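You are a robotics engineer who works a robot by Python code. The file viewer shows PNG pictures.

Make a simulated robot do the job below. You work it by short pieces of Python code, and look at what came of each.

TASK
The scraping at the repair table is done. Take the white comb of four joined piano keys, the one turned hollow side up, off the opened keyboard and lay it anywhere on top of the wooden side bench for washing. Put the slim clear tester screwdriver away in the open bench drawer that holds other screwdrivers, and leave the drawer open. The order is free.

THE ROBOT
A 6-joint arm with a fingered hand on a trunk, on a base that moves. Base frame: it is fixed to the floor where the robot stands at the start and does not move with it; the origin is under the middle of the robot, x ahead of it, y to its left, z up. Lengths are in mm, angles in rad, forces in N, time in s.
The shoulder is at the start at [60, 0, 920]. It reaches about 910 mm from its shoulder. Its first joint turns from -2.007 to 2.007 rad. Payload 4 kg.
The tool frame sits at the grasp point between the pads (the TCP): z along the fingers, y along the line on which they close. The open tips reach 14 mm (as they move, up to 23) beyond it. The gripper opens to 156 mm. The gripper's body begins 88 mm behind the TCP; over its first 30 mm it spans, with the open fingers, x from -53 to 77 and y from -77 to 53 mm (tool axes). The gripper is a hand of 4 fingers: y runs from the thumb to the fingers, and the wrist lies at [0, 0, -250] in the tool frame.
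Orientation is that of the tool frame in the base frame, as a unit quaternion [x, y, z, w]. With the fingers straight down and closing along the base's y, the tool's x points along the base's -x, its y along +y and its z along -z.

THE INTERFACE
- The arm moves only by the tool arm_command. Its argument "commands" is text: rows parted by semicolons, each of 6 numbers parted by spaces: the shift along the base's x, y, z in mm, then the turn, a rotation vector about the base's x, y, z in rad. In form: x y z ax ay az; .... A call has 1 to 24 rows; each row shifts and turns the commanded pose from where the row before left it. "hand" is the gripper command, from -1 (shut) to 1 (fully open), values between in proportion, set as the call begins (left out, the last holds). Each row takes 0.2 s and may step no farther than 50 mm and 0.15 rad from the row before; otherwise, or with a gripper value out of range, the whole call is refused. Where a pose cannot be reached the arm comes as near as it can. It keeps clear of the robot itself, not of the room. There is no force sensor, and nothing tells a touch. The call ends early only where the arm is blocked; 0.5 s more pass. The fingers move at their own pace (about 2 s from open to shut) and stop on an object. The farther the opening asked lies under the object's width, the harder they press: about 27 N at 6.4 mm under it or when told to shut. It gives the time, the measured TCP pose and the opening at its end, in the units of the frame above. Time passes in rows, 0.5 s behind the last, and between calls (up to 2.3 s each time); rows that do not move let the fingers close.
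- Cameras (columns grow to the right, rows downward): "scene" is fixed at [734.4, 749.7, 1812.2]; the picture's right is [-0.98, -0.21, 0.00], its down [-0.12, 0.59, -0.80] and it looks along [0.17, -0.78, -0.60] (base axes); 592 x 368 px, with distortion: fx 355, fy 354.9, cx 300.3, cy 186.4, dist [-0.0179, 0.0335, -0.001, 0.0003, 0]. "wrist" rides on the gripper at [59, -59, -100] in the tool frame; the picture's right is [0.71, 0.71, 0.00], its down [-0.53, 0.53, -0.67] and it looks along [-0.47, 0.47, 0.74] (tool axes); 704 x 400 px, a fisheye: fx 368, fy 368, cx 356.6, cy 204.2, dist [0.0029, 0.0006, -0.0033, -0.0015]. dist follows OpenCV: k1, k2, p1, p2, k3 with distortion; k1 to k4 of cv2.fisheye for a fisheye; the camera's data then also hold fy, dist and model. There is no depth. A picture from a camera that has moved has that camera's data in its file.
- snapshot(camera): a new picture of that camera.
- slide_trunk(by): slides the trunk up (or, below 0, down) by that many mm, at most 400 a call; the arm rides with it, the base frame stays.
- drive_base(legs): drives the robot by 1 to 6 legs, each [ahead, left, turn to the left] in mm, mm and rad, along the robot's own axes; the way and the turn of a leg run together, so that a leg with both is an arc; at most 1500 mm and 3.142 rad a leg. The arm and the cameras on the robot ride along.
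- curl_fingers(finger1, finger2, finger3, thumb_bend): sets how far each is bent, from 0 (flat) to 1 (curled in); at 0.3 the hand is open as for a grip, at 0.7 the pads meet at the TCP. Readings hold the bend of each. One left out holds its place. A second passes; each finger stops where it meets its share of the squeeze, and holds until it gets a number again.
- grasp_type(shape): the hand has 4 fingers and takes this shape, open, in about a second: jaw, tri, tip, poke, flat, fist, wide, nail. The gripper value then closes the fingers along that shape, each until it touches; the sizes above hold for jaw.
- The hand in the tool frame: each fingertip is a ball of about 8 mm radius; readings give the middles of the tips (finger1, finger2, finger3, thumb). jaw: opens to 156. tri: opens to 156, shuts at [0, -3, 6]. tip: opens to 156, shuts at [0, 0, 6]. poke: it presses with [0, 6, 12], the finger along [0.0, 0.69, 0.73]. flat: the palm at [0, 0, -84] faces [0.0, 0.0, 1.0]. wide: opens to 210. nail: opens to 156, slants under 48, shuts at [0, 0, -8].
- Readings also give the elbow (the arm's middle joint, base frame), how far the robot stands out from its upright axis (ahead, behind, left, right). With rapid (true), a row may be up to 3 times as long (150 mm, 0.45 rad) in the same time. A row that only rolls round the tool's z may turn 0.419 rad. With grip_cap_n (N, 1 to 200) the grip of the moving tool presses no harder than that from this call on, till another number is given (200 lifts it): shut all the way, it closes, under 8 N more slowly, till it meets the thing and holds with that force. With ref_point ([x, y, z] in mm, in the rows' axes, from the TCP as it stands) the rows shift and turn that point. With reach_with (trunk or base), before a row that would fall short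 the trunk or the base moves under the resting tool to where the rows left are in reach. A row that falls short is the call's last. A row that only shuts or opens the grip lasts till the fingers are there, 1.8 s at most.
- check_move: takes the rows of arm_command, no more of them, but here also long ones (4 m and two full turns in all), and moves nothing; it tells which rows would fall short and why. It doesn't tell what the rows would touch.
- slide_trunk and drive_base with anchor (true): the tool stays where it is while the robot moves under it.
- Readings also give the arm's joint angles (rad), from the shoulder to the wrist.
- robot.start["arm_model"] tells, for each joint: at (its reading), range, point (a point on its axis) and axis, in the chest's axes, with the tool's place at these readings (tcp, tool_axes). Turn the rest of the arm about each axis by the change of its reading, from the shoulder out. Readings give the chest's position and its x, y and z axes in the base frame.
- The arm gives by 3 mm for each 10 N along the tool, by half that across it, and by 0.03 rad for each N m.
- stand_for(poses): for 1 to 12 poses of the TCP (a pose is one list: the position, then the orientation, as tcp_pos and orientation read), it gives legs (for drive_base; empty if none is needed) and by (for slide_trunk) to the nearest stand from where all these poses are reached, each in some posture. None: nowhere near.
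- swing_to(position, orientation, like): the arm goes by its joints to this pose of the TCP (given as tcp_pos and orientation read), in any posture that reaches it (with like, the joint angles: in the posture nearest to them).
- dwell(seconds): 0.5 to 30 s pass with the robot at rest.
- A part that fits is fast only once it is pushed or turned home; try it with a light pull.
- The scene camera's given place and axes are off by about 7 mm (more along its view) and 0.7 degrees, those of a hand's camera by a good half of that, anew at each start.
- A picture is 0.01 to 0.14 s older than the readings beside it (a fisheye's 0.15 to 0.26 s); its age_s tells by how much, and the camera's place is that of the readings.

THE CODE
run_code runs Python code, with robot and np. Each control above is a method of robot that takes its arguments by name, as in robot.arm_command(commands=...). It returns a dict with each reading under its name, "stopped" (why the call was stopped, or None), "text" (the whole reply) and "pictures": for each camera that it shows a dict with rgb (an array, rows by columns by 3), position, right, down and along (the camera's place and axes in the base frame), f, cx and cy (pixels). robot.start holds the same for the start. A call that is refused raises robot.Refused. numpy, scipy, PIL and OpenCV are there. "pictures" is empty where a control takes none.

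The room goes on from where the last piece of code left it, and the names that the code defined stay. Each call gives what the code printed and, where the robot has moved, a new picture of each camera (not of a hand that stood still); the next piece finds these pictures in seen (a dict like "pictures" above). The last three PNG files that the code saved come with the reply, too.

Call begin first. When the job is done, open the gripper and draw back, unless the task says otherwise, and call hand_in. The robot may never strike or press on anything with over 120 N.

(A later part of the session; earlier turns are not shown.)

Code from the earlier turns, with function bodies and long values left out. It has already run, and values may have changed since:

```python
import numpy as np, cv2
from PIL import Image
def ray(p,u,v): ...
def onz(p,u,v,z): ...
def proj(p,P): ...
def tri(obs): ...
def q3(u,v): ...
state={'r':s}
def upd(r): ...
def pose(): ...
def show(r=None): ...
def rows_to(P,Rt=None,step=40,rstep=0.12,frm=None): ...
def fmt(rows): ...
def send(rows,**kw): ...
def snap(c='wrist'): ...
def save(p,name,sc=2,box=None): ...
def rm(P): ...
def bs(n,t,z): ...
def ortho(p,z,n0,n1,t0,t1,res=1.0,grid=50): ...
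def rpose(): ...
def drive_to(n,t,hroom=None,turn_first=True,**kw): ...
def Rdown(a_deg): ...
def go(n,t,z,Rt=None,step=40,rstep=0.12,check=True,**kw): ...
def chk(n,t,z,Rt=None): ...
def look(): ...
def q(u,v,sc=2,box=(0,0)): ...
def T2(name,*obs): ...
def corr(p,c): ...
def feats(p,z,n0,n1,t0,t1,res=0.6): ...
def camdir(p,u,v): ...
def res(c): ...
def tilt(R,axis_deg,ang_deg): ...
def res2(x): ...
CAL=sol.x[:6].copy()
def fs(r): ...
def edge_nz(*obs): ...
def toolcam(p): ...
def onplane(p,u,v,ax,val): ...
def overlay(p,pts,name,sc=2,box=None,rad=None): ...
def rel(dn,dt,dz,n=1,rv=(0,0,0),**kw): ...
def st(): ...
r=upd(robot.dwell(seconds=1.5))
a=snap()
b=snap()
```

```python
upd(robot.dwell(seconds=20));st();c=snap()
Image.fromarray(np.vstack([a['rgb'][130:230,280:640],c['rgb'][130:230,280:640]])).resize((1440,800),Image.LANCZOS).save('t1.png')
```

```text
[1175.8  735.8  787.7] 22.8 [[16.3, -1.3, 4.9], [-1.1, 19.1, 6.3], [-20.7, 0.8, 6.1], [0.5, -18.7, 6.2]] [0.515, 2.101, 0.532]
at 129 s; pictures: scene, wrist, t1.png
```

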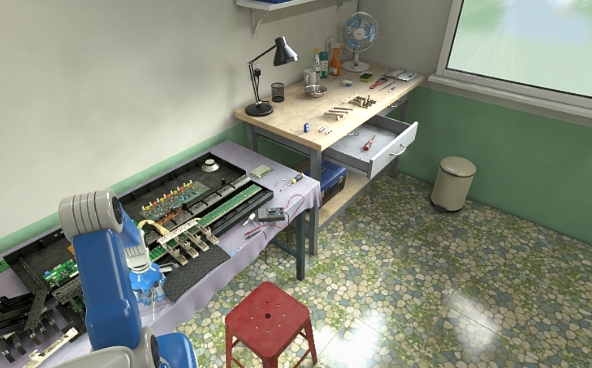

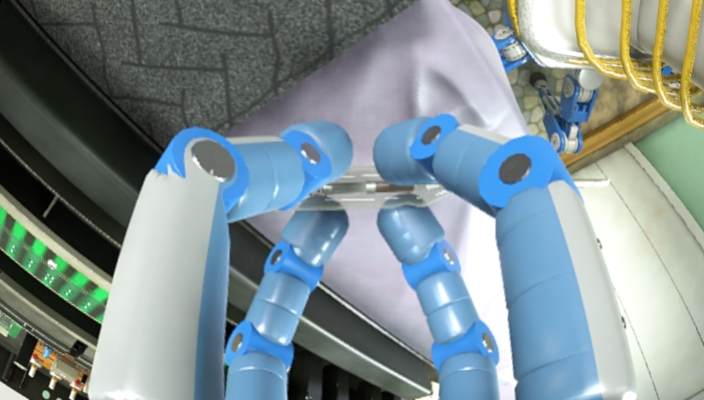

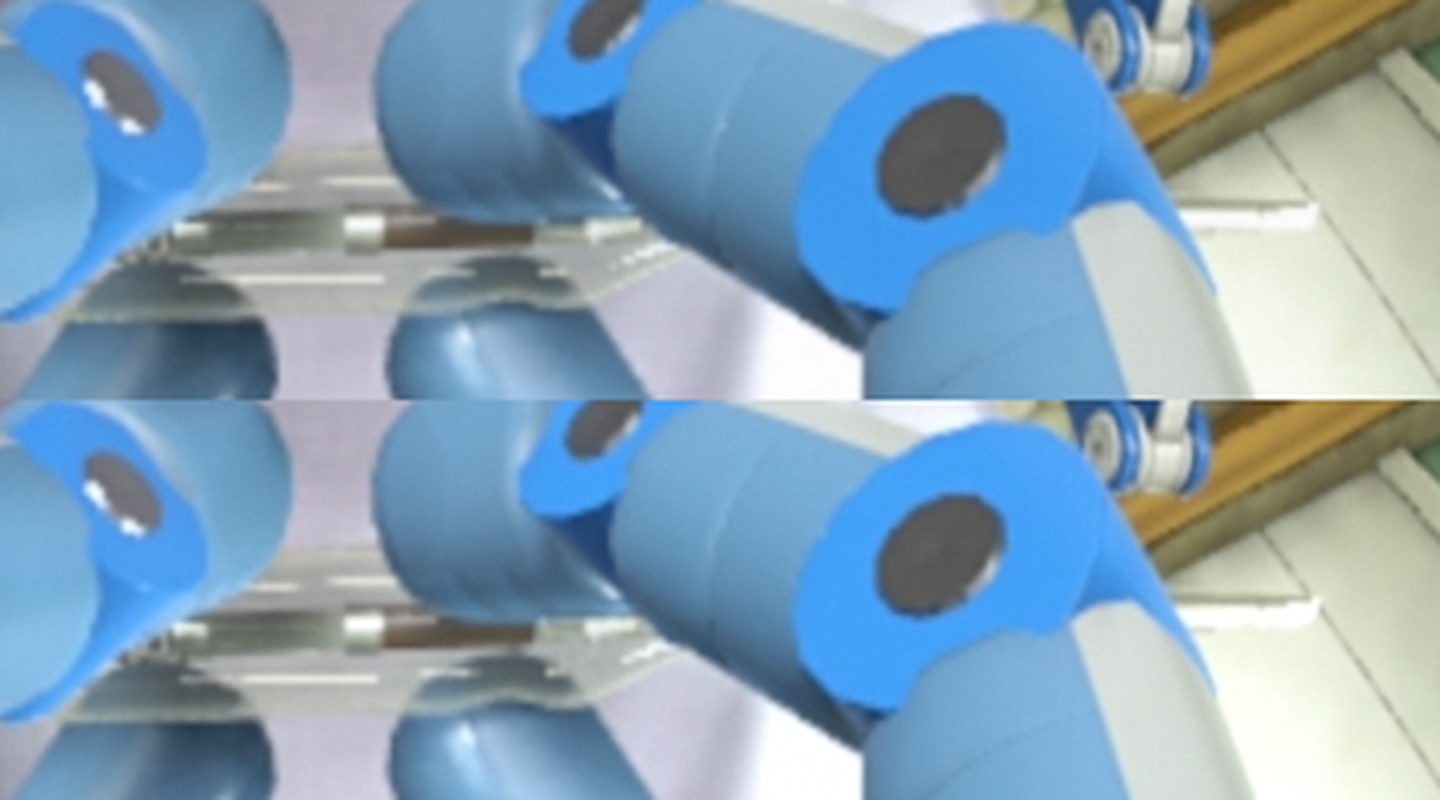

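```python
rel(0,0,100,5)
go(1150,760,1030,Rdown(15),step=25,rstep=0.1)
drive_to(380,965)
print(state['r']['gripper_width'])
drive_to(380,-300)
print(state['r']['gripper_width'])
```

```text
tcp [1148.6  762.2 1032.2] err 3.4 rot err 0.006 w 22.8 [-0.012, -0.065, 0.0, 2.026, -0.003, 1.176, -0.766]
base room [382.4 968.1   0. ] -29.56462222875048
22.7
base room [ 371.1 -326.2    0. ] -28.30411507946267
22.7
at 154 s; pictures: scene, wrist
```

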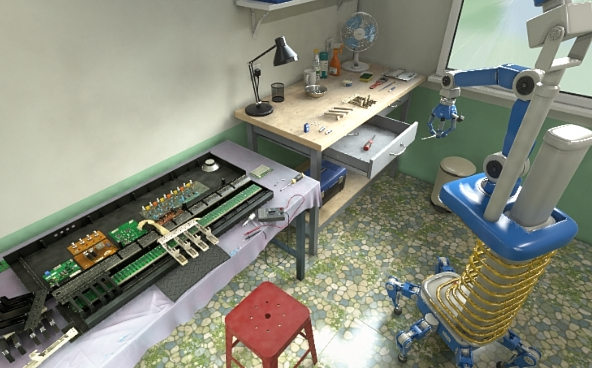

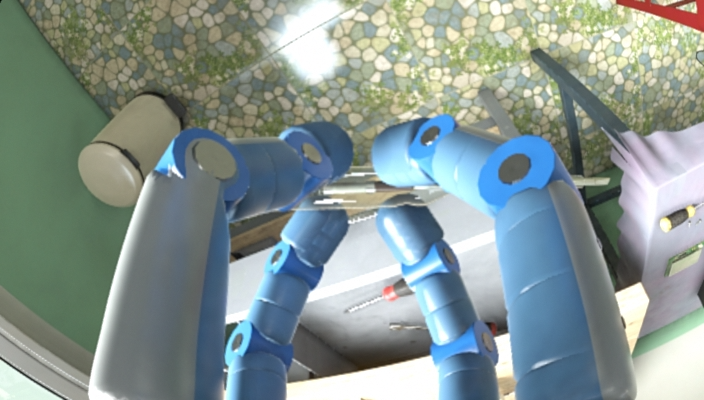

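```python
drive_to(660,-400)
go(1080,-680,1020,Rdown(45),step=25,rstep=0.1);E1=look()
go(1110,-640,1000,tilt(Rdown(45),90,15),step=25,rstep=0.1);E2=look()
save(E1,'t1.png');save(E2,'t2.png');save(snap('scene'),'t3.png',5,(260,60,500,260))
```

```text
base room [ 665.2 -402.     0. ] -28.30411507946267
tcp [1079.4 -678.5 1022.6] err 3.1 rot err 0.004 w 22.6 [0.105, 0.206, 0.0, 1.74, 0.002, 1.194, -1.384]
tcp [1110.3 -642.6  997.1] err 3.9 rot err 0.005 w 22.1 [-0.066, 0.44, 0.0, 1.511, -0.112, 1.433, -1.19]
at 162 s; pictures: scene, wrist, t1.png, t2.png, t3.png
```

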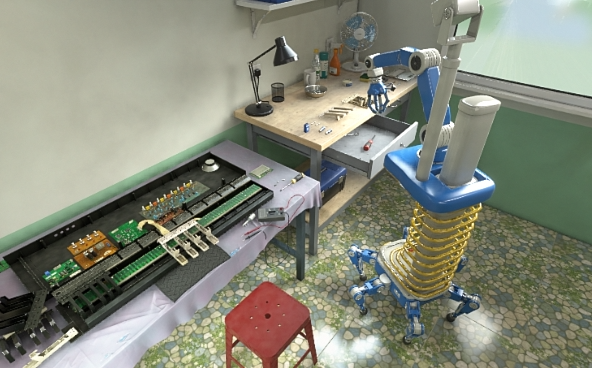

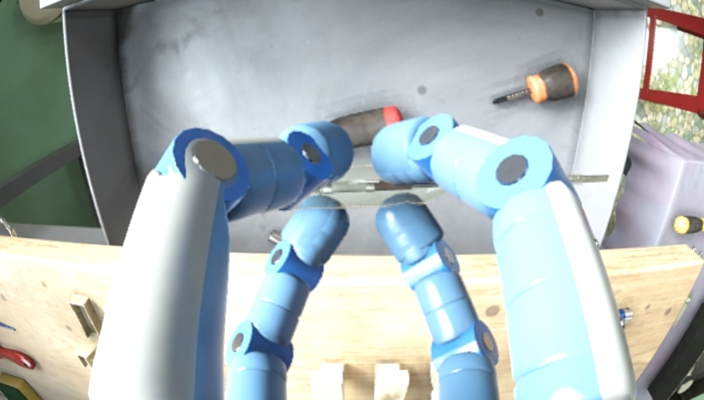

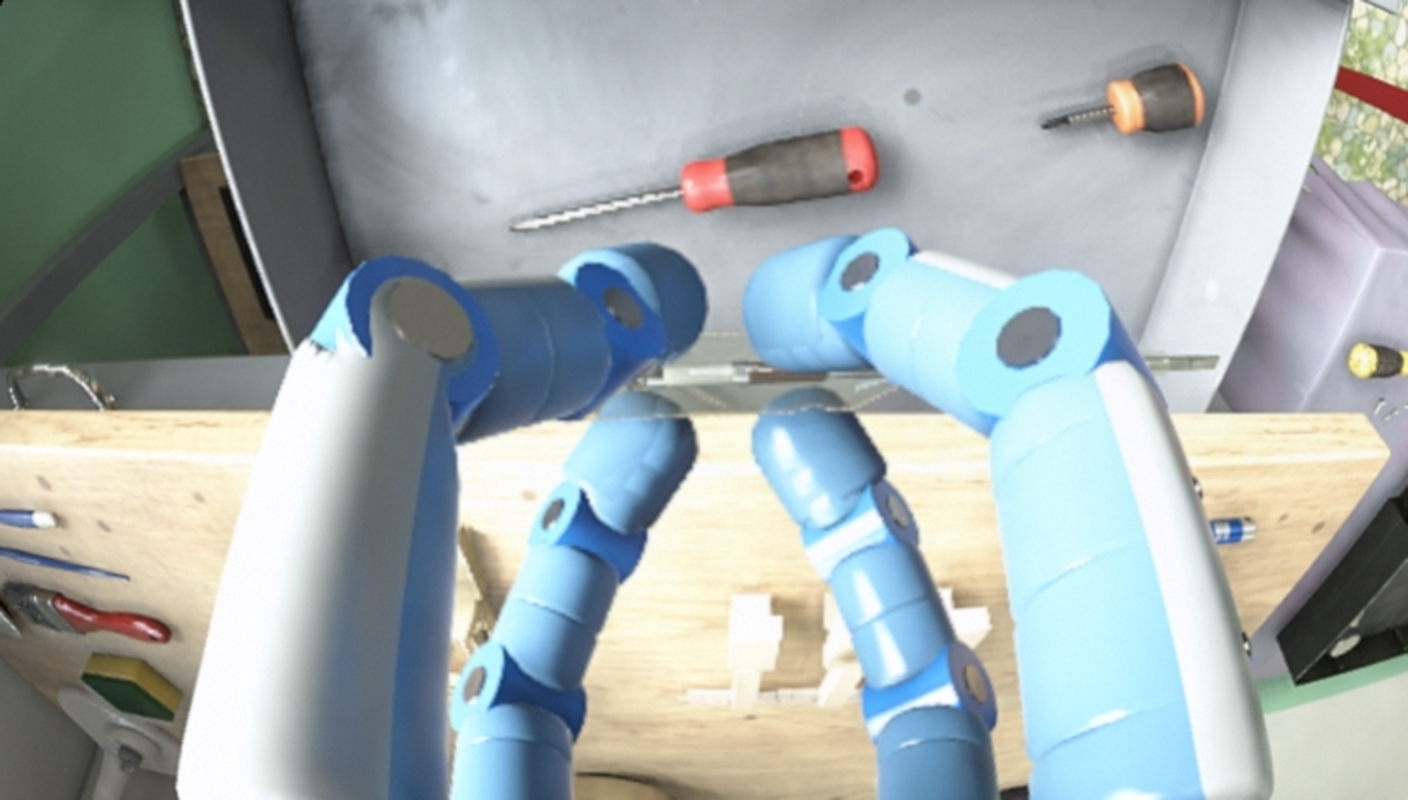

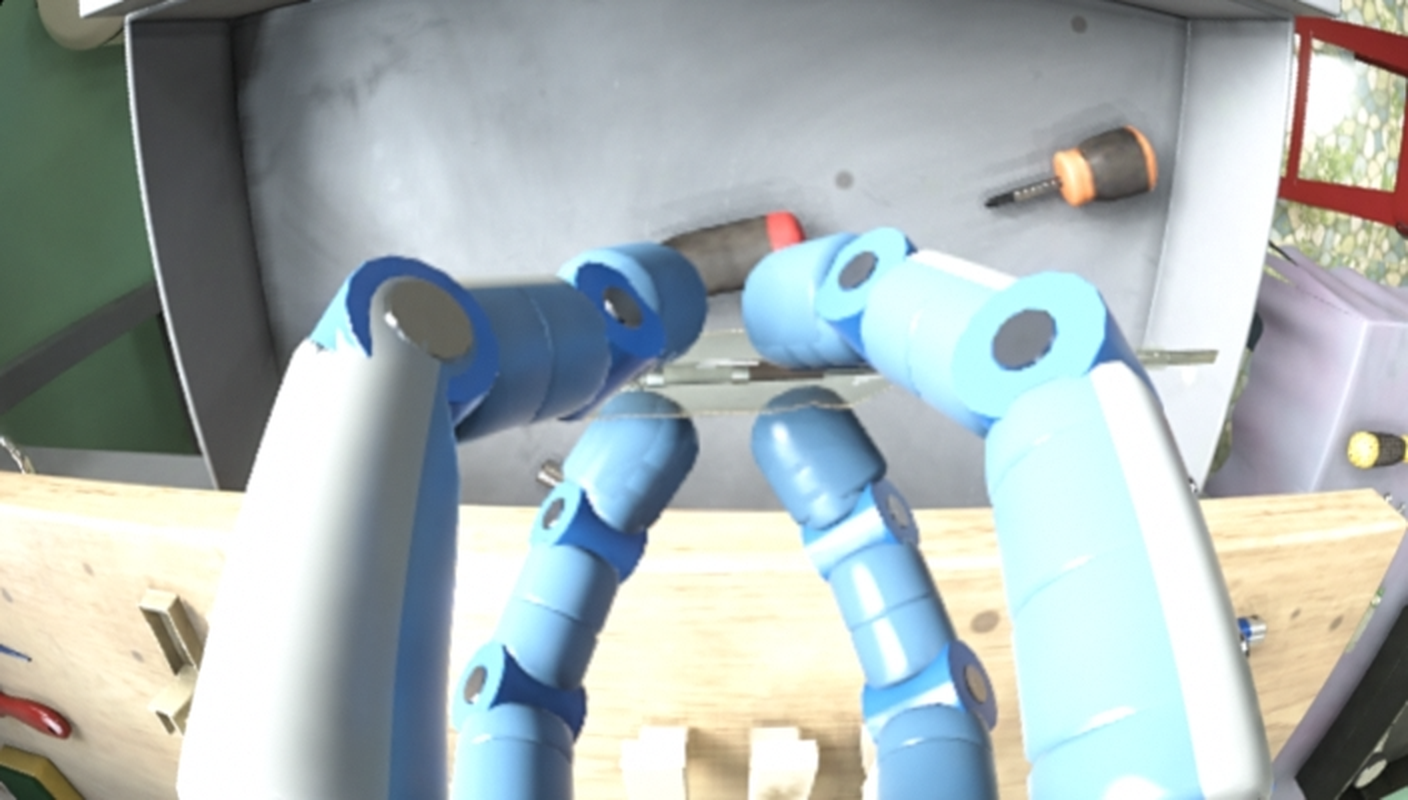

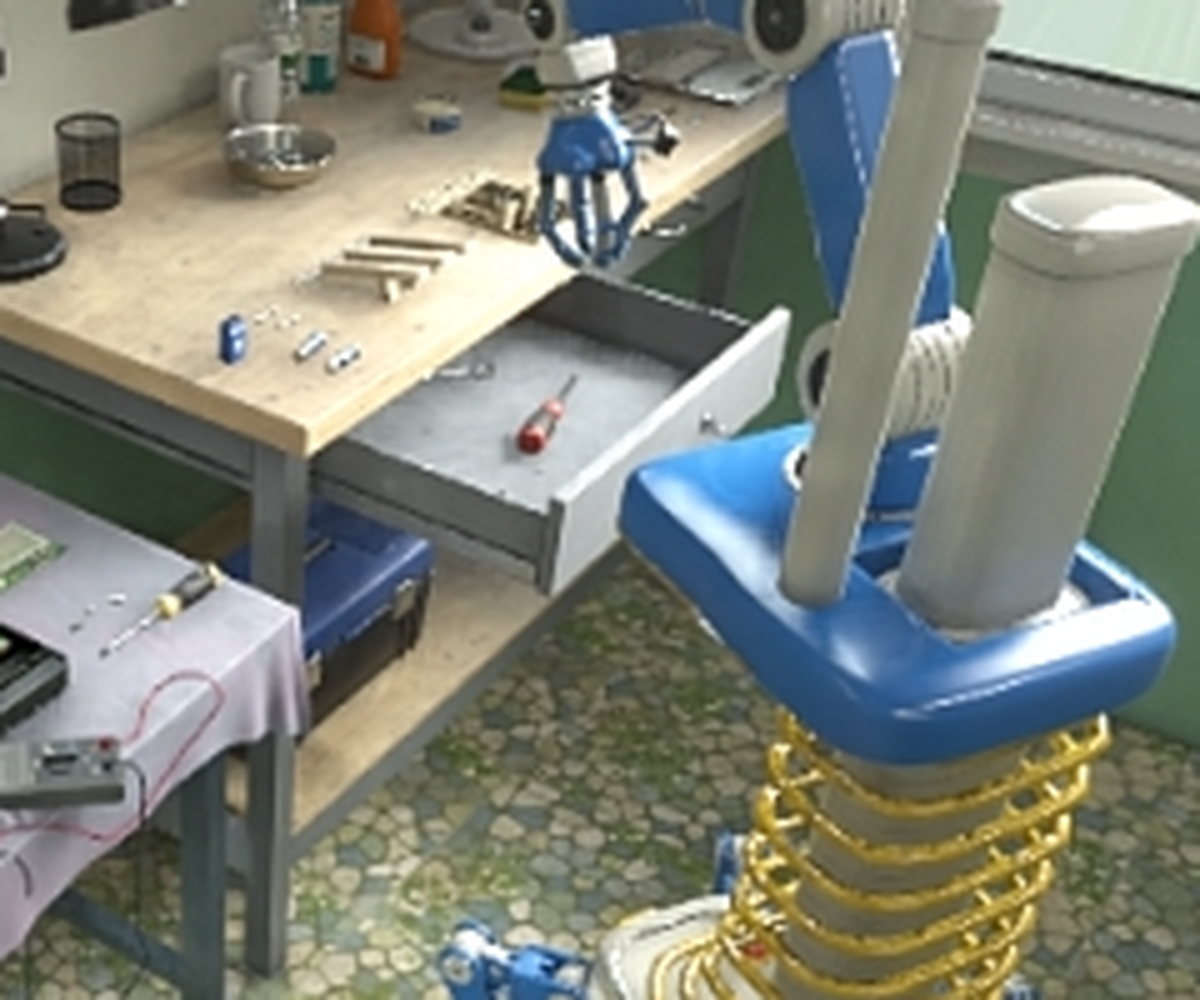

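```python
go(1150,-720,950,tilt(Rdown(45),90,10),step=25,rstep=0.1);E3=look()
save(E3,'t1.png')
f1,f2,f3=[corr(p,CAL) for p in (E1,E2,E3)]
T2('spot',(f1,911,96),(f2,844,180))
T2('stubby tip',(f1,1044,126),(f2,987,204))
T2('stubby tip',(f1,1044,126),(f2,987,204))
T2('corner',(f1,1388,453),(f2,1406,528))
```

```text
tcp [1153.5 -721.2  953.2] err 4.9 rot err 0.007 w 22.1 [0.049, 0.663, 0.0, 1.279, -0.093, 1.353, -1.307]
spot [1109.3 -583.2  750. ] [0.6, 0.6]
stubby tip [1114.6 -512.2  763.1] [0.3, 0.3]
stubby tip [1114.6 -512.2  763.1] [0.3, 0.3]
corner [1234.3 -263.2  890.5] [1.0, 1.0]
at 164 s; pictures: scene, wrist, t1.png
```

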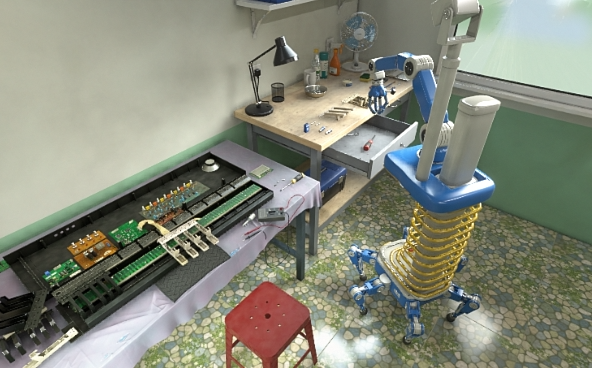

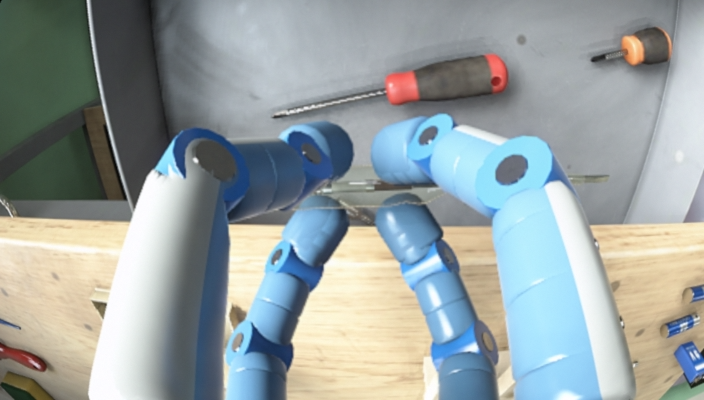

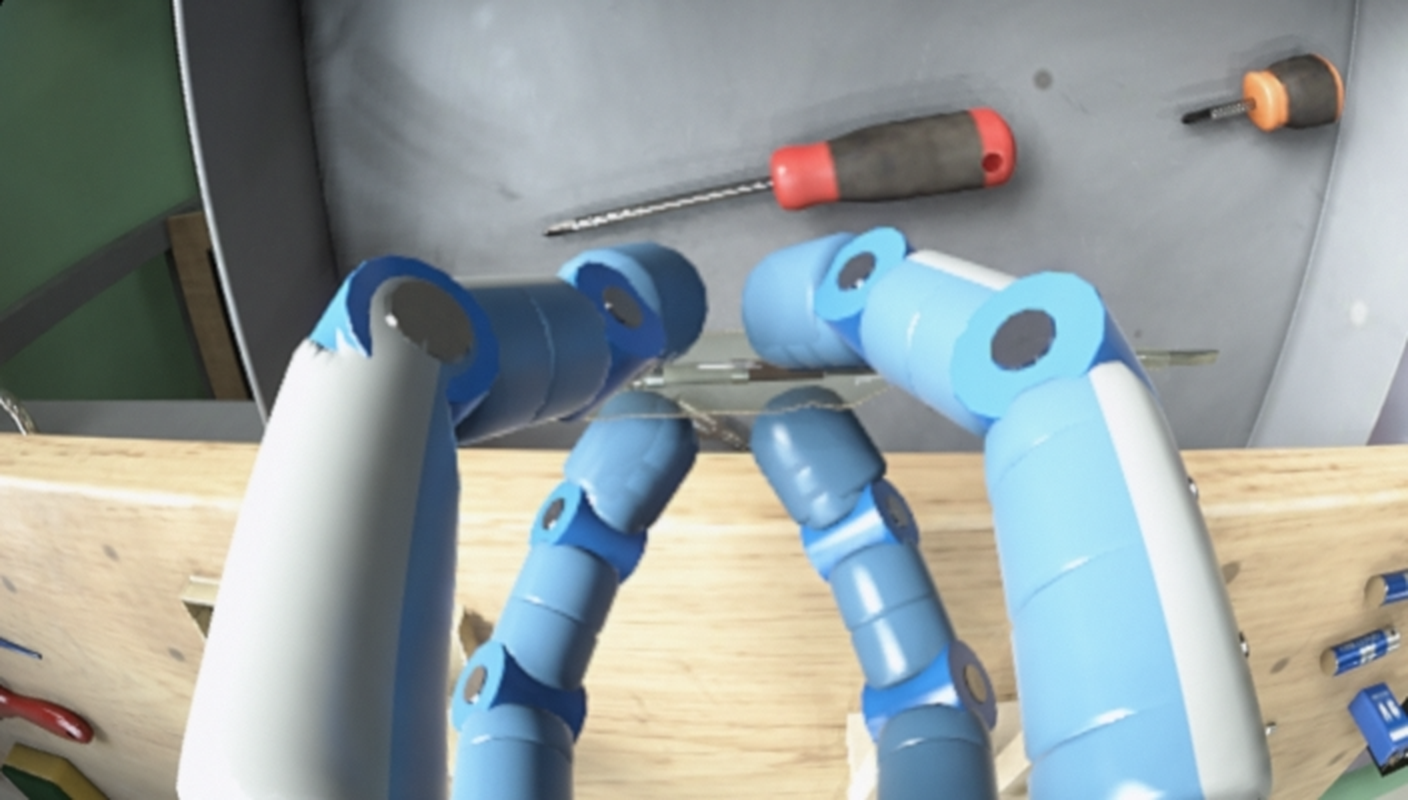

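```python
T2('spot',(f1,911,96),(f2,844,180),(f3,1043,78))
T2('stubby tip',(f1,1044,126),(f2,987,204),(f3,1183,120))
T2('red tip',(f1,511,228),(f3,544,234))
T2('red hole',(f1,855,177),(f3,992,162))
T2('bench spot',(f2,984,622),(f3,1230,573))
for v in (f1,f2,f3): print(rm(v['position']))
print('bench edge top',edge_nz((f1,1000,462),(f2,700,565),(f3,930,528)),'bottom',edge_nz((f1,1000,413),(f2,700,510),(f3,930,453)))
print('front top', rm(onz(f2,*q(130,20),840)),rm(onz(f2,*q(1290,20),840)),'floor',rm(onz(f2,*q(235,20),750)),rm(onz(f2,*q(1188,20),750)))
im=np.vstack([ortho(v,750,980,1330,-1000,-380,0.8,50) for v in (f2,f3)])
Image.fromarray(im).save('o1.png')
```

```text
spot [1108.9 -583.5  750.7] [0.6, 0.6, 0.5]
stubby tip [1116.1 -509.6  756.3] [0.8, 0.6, 0.7]
red tip [1186.2 -799.1  754.3] [0.1, 0.1]
red hole [1142.7 -616.1  784.3] [0.3, 0.3]
bench spot [1250.5 -537.5  904.9] [0.7, 0.7]
[ 999.8 -681.4 1116. ]
[1056.2 -644.9 1110.3]
[1089.7 -722.9 1059.5]
bench edge top (array([1233.5,  889.6]), array([-0.3, -0.9,  1.3])) bottom (array([1220.6,  869.4]), array([-0., -0.,  0.]))
front top [1002.8 -903.5  840. ] [1000.4 -398.6  840. ] floor [1004.  -905.9  750. ] [1000.8 -394.8  750. ]
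at 164 s; pictures: o1.png
```

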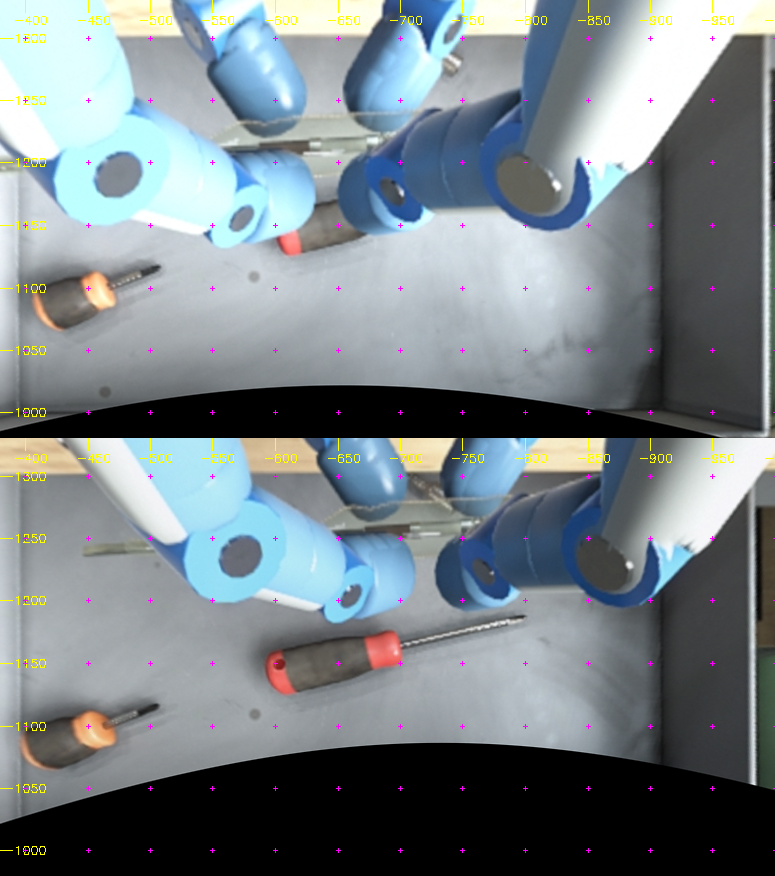

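```python
go(1108,-765,960,Rdown(105),step=20,rstep=0.1);st()
go(1108,-765,860,Rdown(105),step=20);st();a=snap()
go(1108,-765,800,Rdown(105),step=12);st();b=snap()
save(a,'t1.png');save(b,'t2.png');save(snap('scene'),'t3.png',7,(310,70,450,190))
```

```text
tcp [1106.1 -764.6  958.4] err 2.5 rot err 0.004 w 21.8 [0.215, 0.494, 0.0, 1.524, 0.005, 1.126, -2.543]
[1106.2 -764.6  958.2] 21.8 [[15.2, -1.0, 5.1], [-0.4, 18.4, 6.0], [-20.7, 0.8, 6.1], [0.3, -17.2, 6.0]] [0.494, 1.522, 1.126]
tcp [1109.  -764.2  860.9] err 1.6 rot err 0.010 w 21.8 [0.208, 0.644, 0.0, 1.587, -0.005, 0.916, -2.538]
[1109.3 -764.   861.2] 21.8 [[15.2, -1.0, 5.1], [-0.4, 18.4, 6.0], [-20.7, 0.8, 6.1], [0.3, -17.2, 6.0]] [0.644, 1.588, 0.915]
tcp [1107.6 -764.2  796.6] err 3.5 rot err 0.007 w 21.8 [0.213, 0.757, 0.0, 1.604, 0.003, 0.777, -2.539]
[1107.6 -764.2  796.7] 21.8 [[15.2, -1.0, 5.1], [-0.4, 18.4, 6.0], [-20.7, 0.8, 6.1], [0.3, -17.2, 6.0]] [0.756, 1.604, 0.777]
at 172 s; pictures: scene, wrist, t1.png, t2.png, t3.png
```

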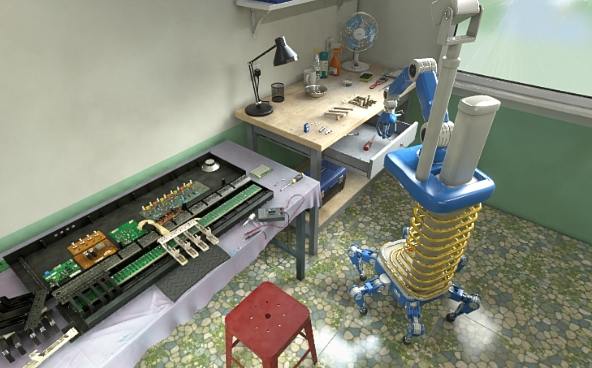

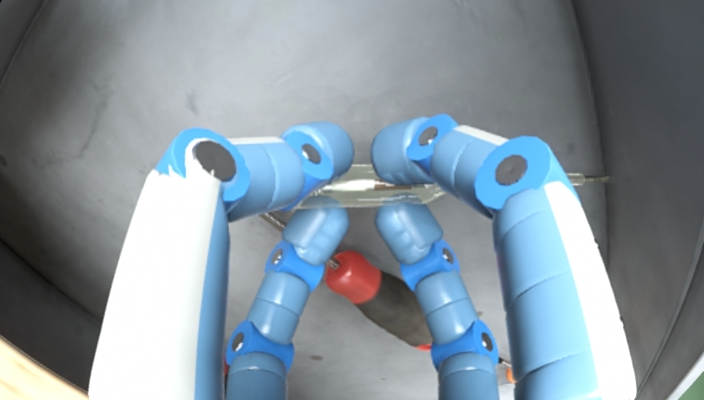

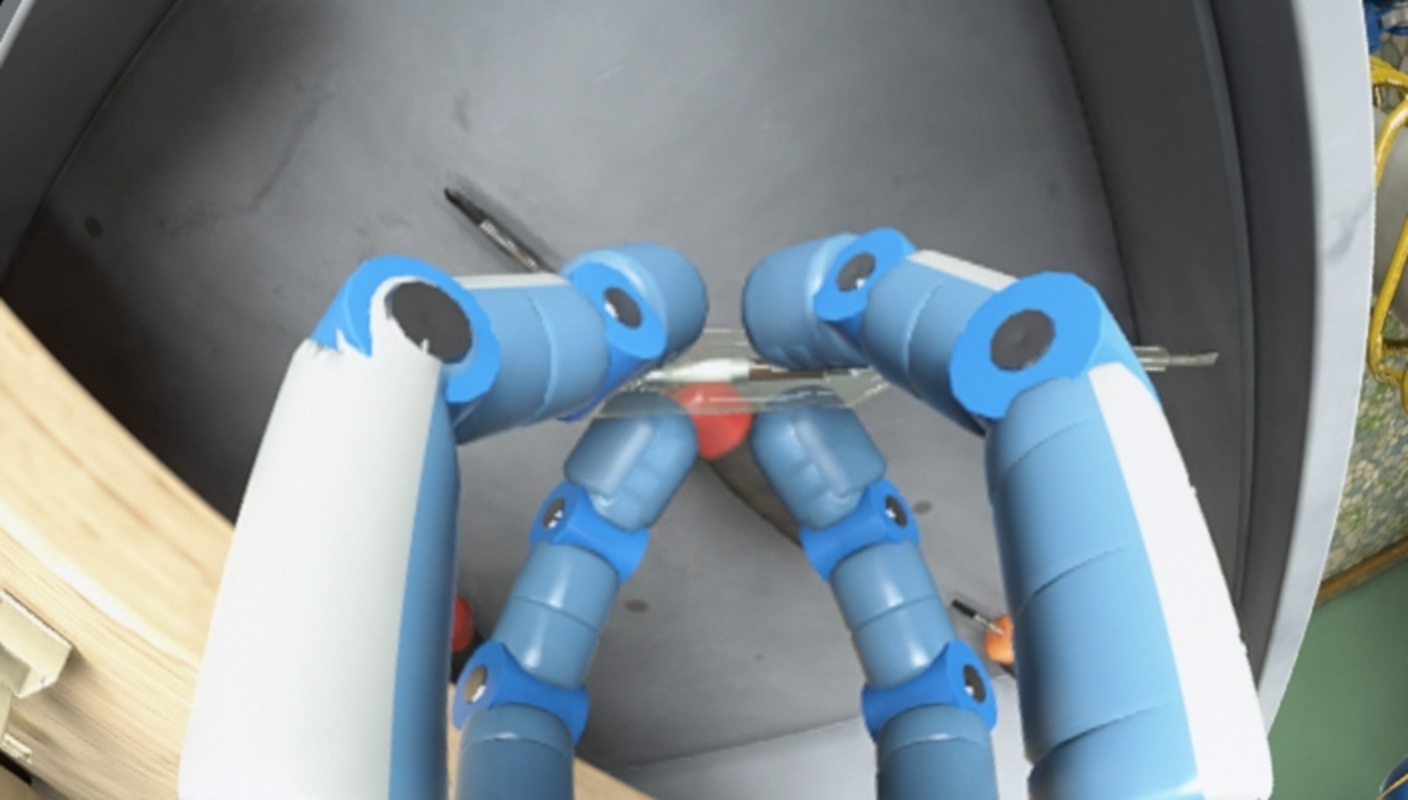

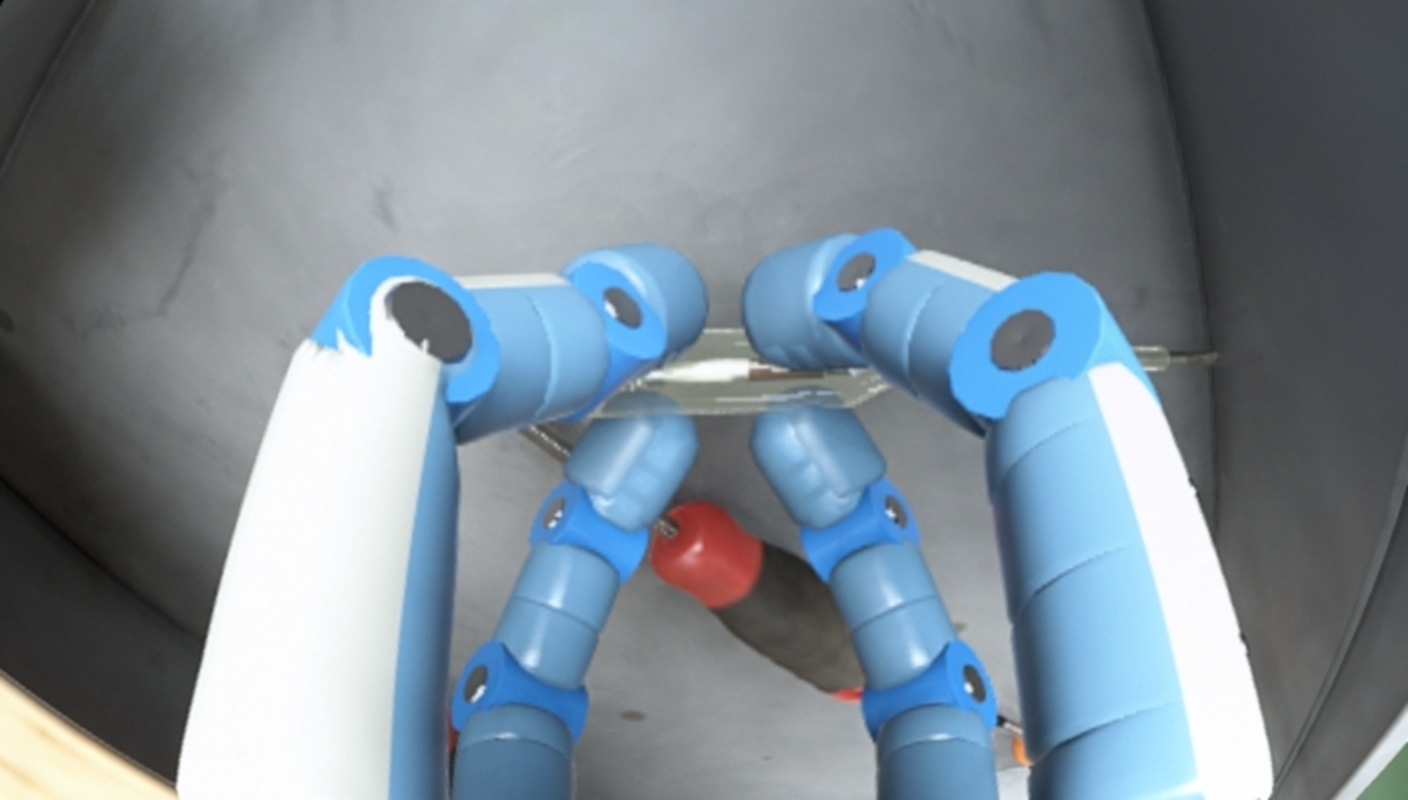

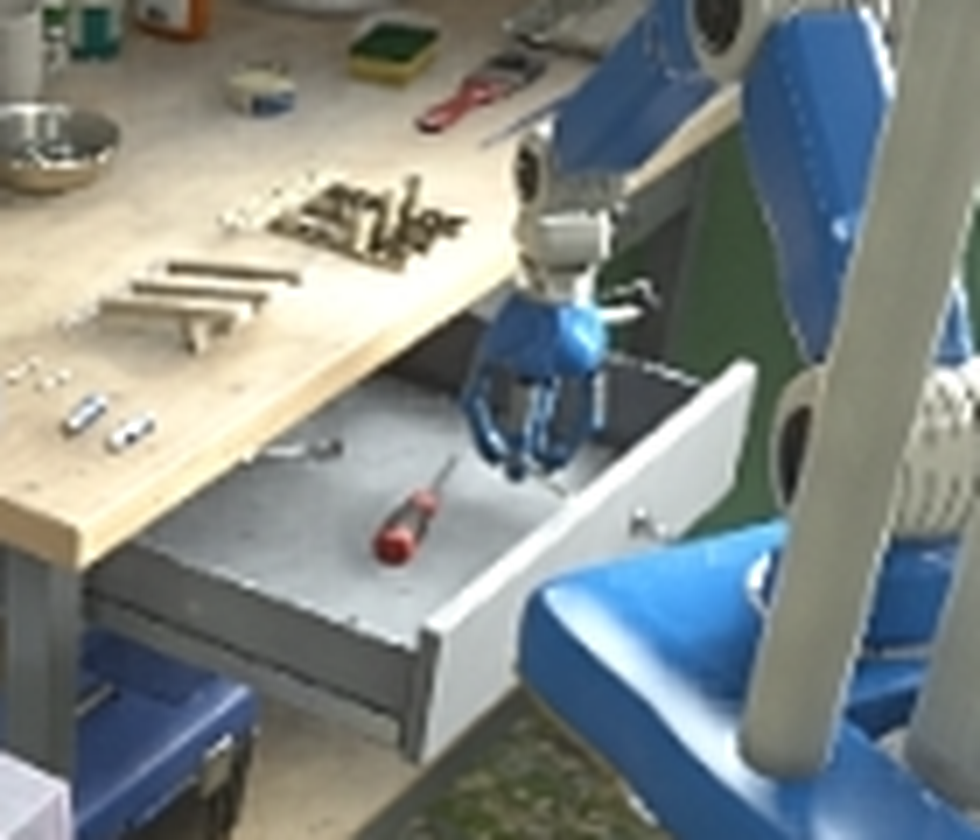

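```python
rel(0,0,-24,4);st()
for i in range(4):
    if pose()[0][2]<766: break
    rel(0,0,-2.5);st()
save(snap(),'t1.png')
```

```text
[1105.9 -764.7  774.1] 21.8 [[15.2, -1.0, 5.1], [-0.4, 18.4, 6.0], [-20.7, 0.8, 6.1], [0.3, -17.2, 6.0]] [0.803, 1.602, 0.731]
[1107.8 -763.4  771.9] 21.8 [[15.2, -1.0, 5.1], [-0.4, 18.4, 6.0], [-20.7, 0.8, 6.1], [0.3, -17.2, 6.0]] [0.81, 1.6, 0.726]
[1108.2 -763.1  768.1] 21.8 [[15.2, -1.0, 5.1], [-0.4, 18.4, 6.0], [-20.7, 0.8, 6.1], [0.3, -17.2, 6.0]] [0.815, 1.599, 0.723]
[1107.8 -763.9  766.8] 21.8 [[15.2, -1.0, 5.1], [-0.4, 18.4, 6.0], [-20.7, 0.8, 6.1], [0.3, -17.2, 6.0]] [0.82, 1.597, 0.719]
[1107.6 -762.3  763.6] 21.8 [[15.2, -1.0, 5.1], [-0.4, 18.4, 6.0], [-20.7, 0.8, 6.1], [0.3, -17.2, 6.0]] [0.827, 1.595, 0.714]
at 178 s; pictures: scene, wrist, t1.png
```

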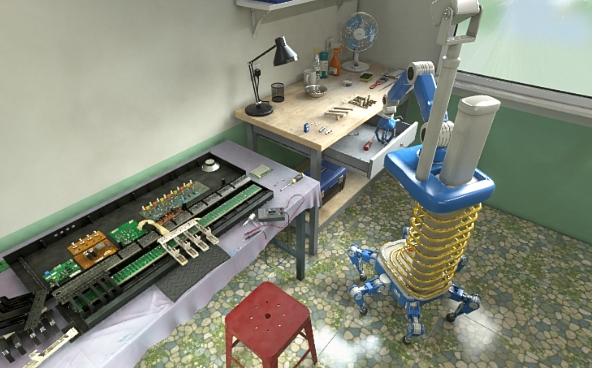

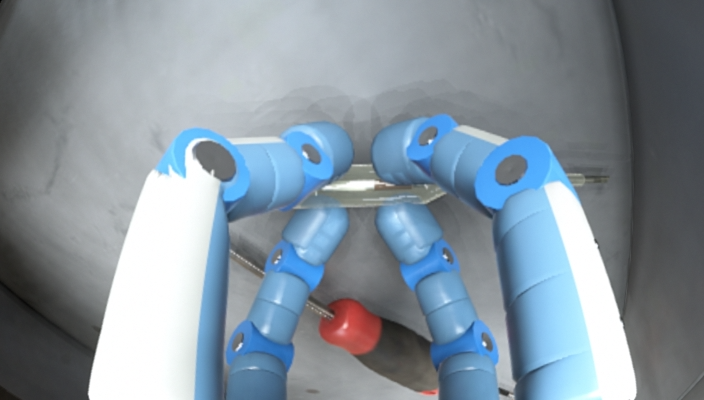

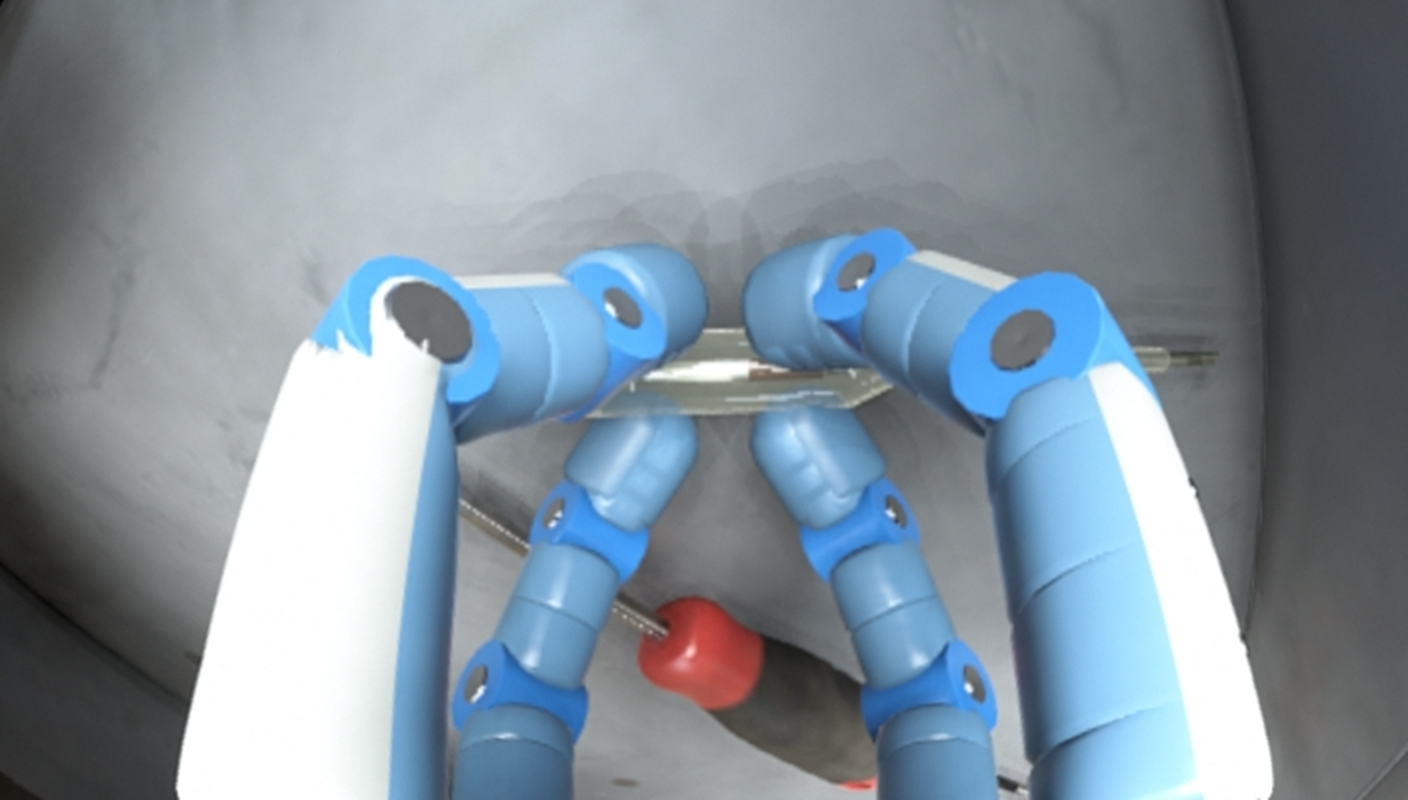

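```python
r=upd(robot.arm_command(commands='0 0 0 0 0 0; 0 0 0 0 0 0; 0 0 0 0 0 0',hand=-0.38));st();st()
a=snap()
rel(0,0,40,5);st()
rel(0,0,170,6);st();b=snap()
save(a,'t1.png');save(b,'t2.png')
```

```text
[1107.6 -762.3  763.6] 48.0 [[31.9, 0.1, 5.6], [-0.2, 32.1, 6.6], [-33.1, 0.4, 6.2], [0.4, -32.0, 5.9]] [0.827, 1.595, 0.714]
[1107.6 -762.3  763.6] 48.0 [[31.9, 0.1, 5.6], [-0.2, 32.1, 6.6], [-33.1, 0.4, 6.2], [0.4, -32.0, 5.9]] [0.827, 1.595, 0.714]
[1108.  -764.   802.7] 48.0 [[31.9, 0.1, 5.6], [-0.2, 32.1, 6.6], [-33.1, 0.4, 6.2], [0.4, -32.0, 5.9]] [0.744, 1.609, 0.785]
[1108.  -764.7  974.3] 48.0 [[31.9, 0.1, 5.6], [-0.2, 32.1, 6.6], [-33.1, 0.4, 6.2], [0.4, -32.0, 5.9]] [0.476, 1.503, 1.159]
at 185 s; pictures: scene, wrist, t1.png, t2.png
```

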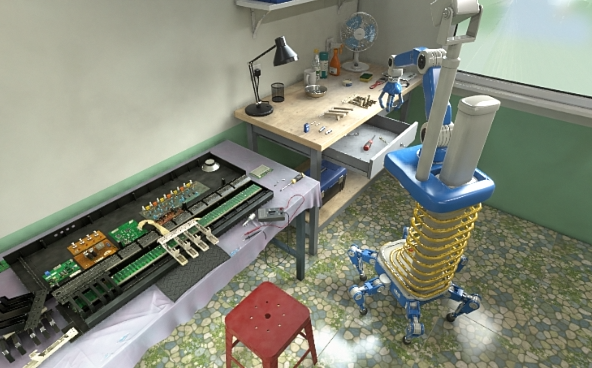

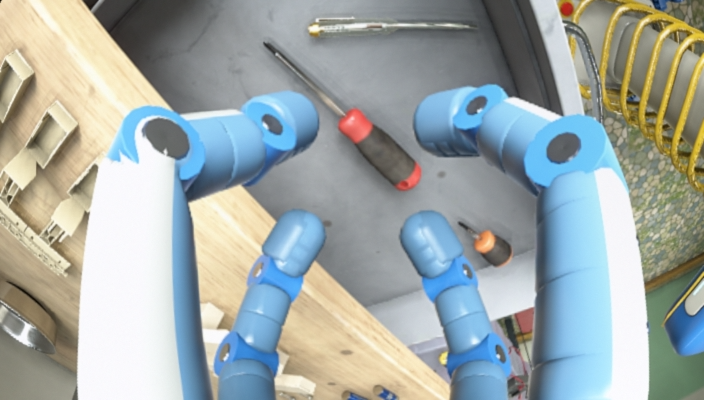

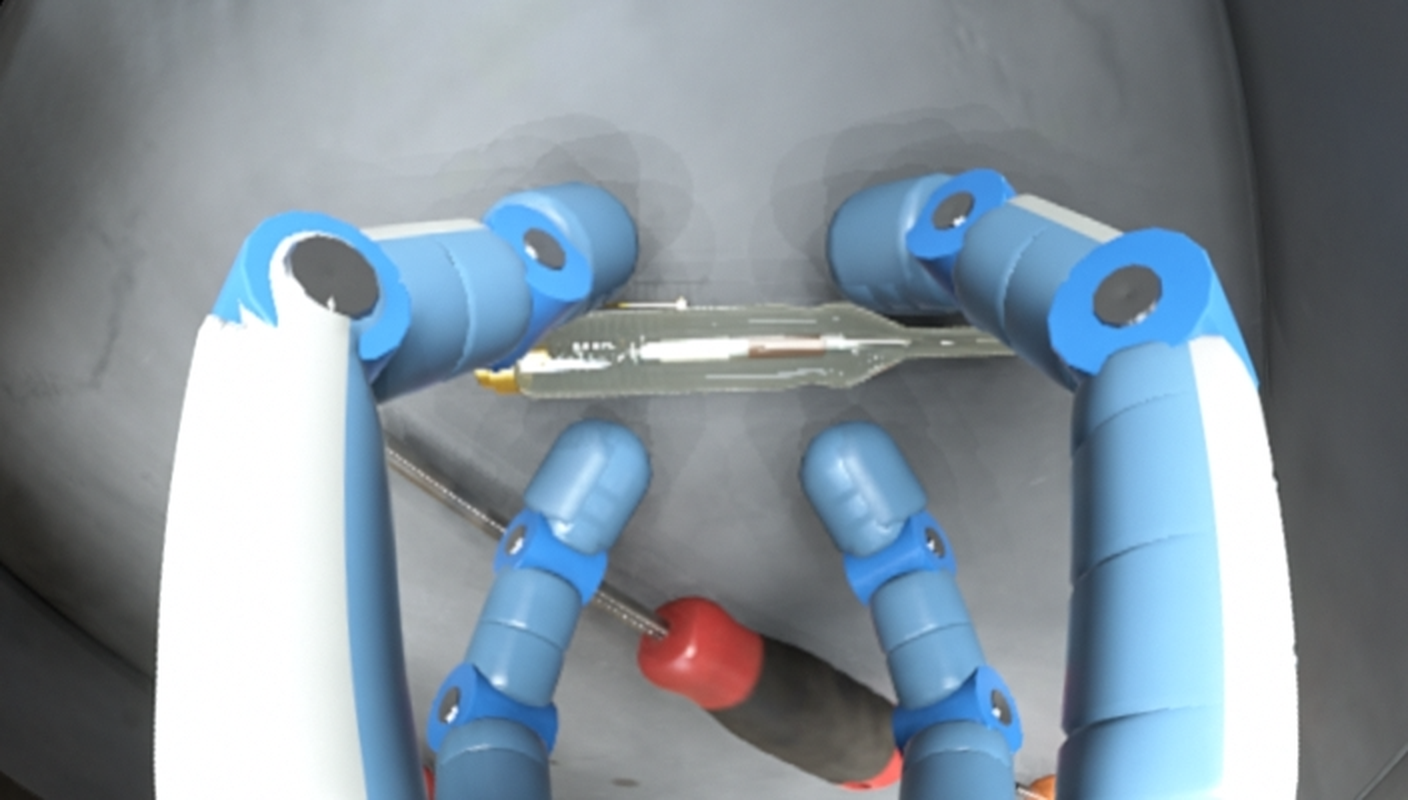

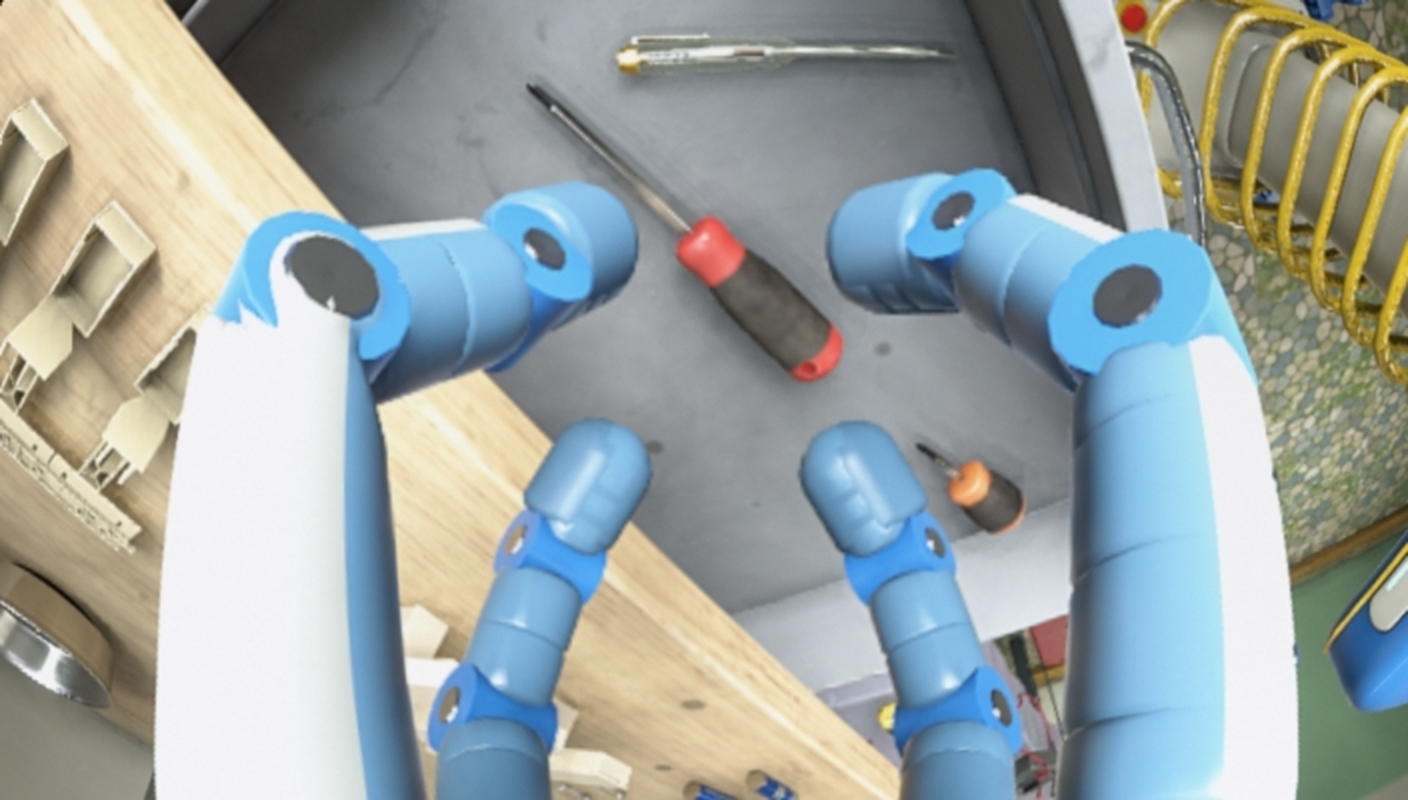

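```python
rel(0,0,120,4)
upd(robot.grasp_type(shape='jaw'))
go(1200,-560,1120,Rdown(45));B1=look()
go(1240,-420,1080,Rdown(35));B2=look()
go(1200,-520,1150,tilt(Rdown(45),90,-30));B3=look()
save(B1,'t1.png');save(B2,'t2.png');save(B3,'t3.png')
```

```text
tcp [1202.1 -563.3 1117.3] err 4.7 rot err 0.005 w 155.5 [-0.236, 0.38, 0.0, 1.227, -0.005, 1.536, -1.045]
tcp [1238.6 -417.7 1084. ] err 4.8 rot err 0.002 w 155.5 [-0.52, 0.45, 0.0, 1.22, 0.003, 1.471, -0.588]
tcp [1198.7 -520.4 1149.9] err 1.4 rot err 0.002 w 155.5 [-0.251, -0.072, 0.0, 1.787, 0.154, 0.918, -1.093]
at 194 s; pictures: scene, wrist, t1.png, t2.png, t3.png
```

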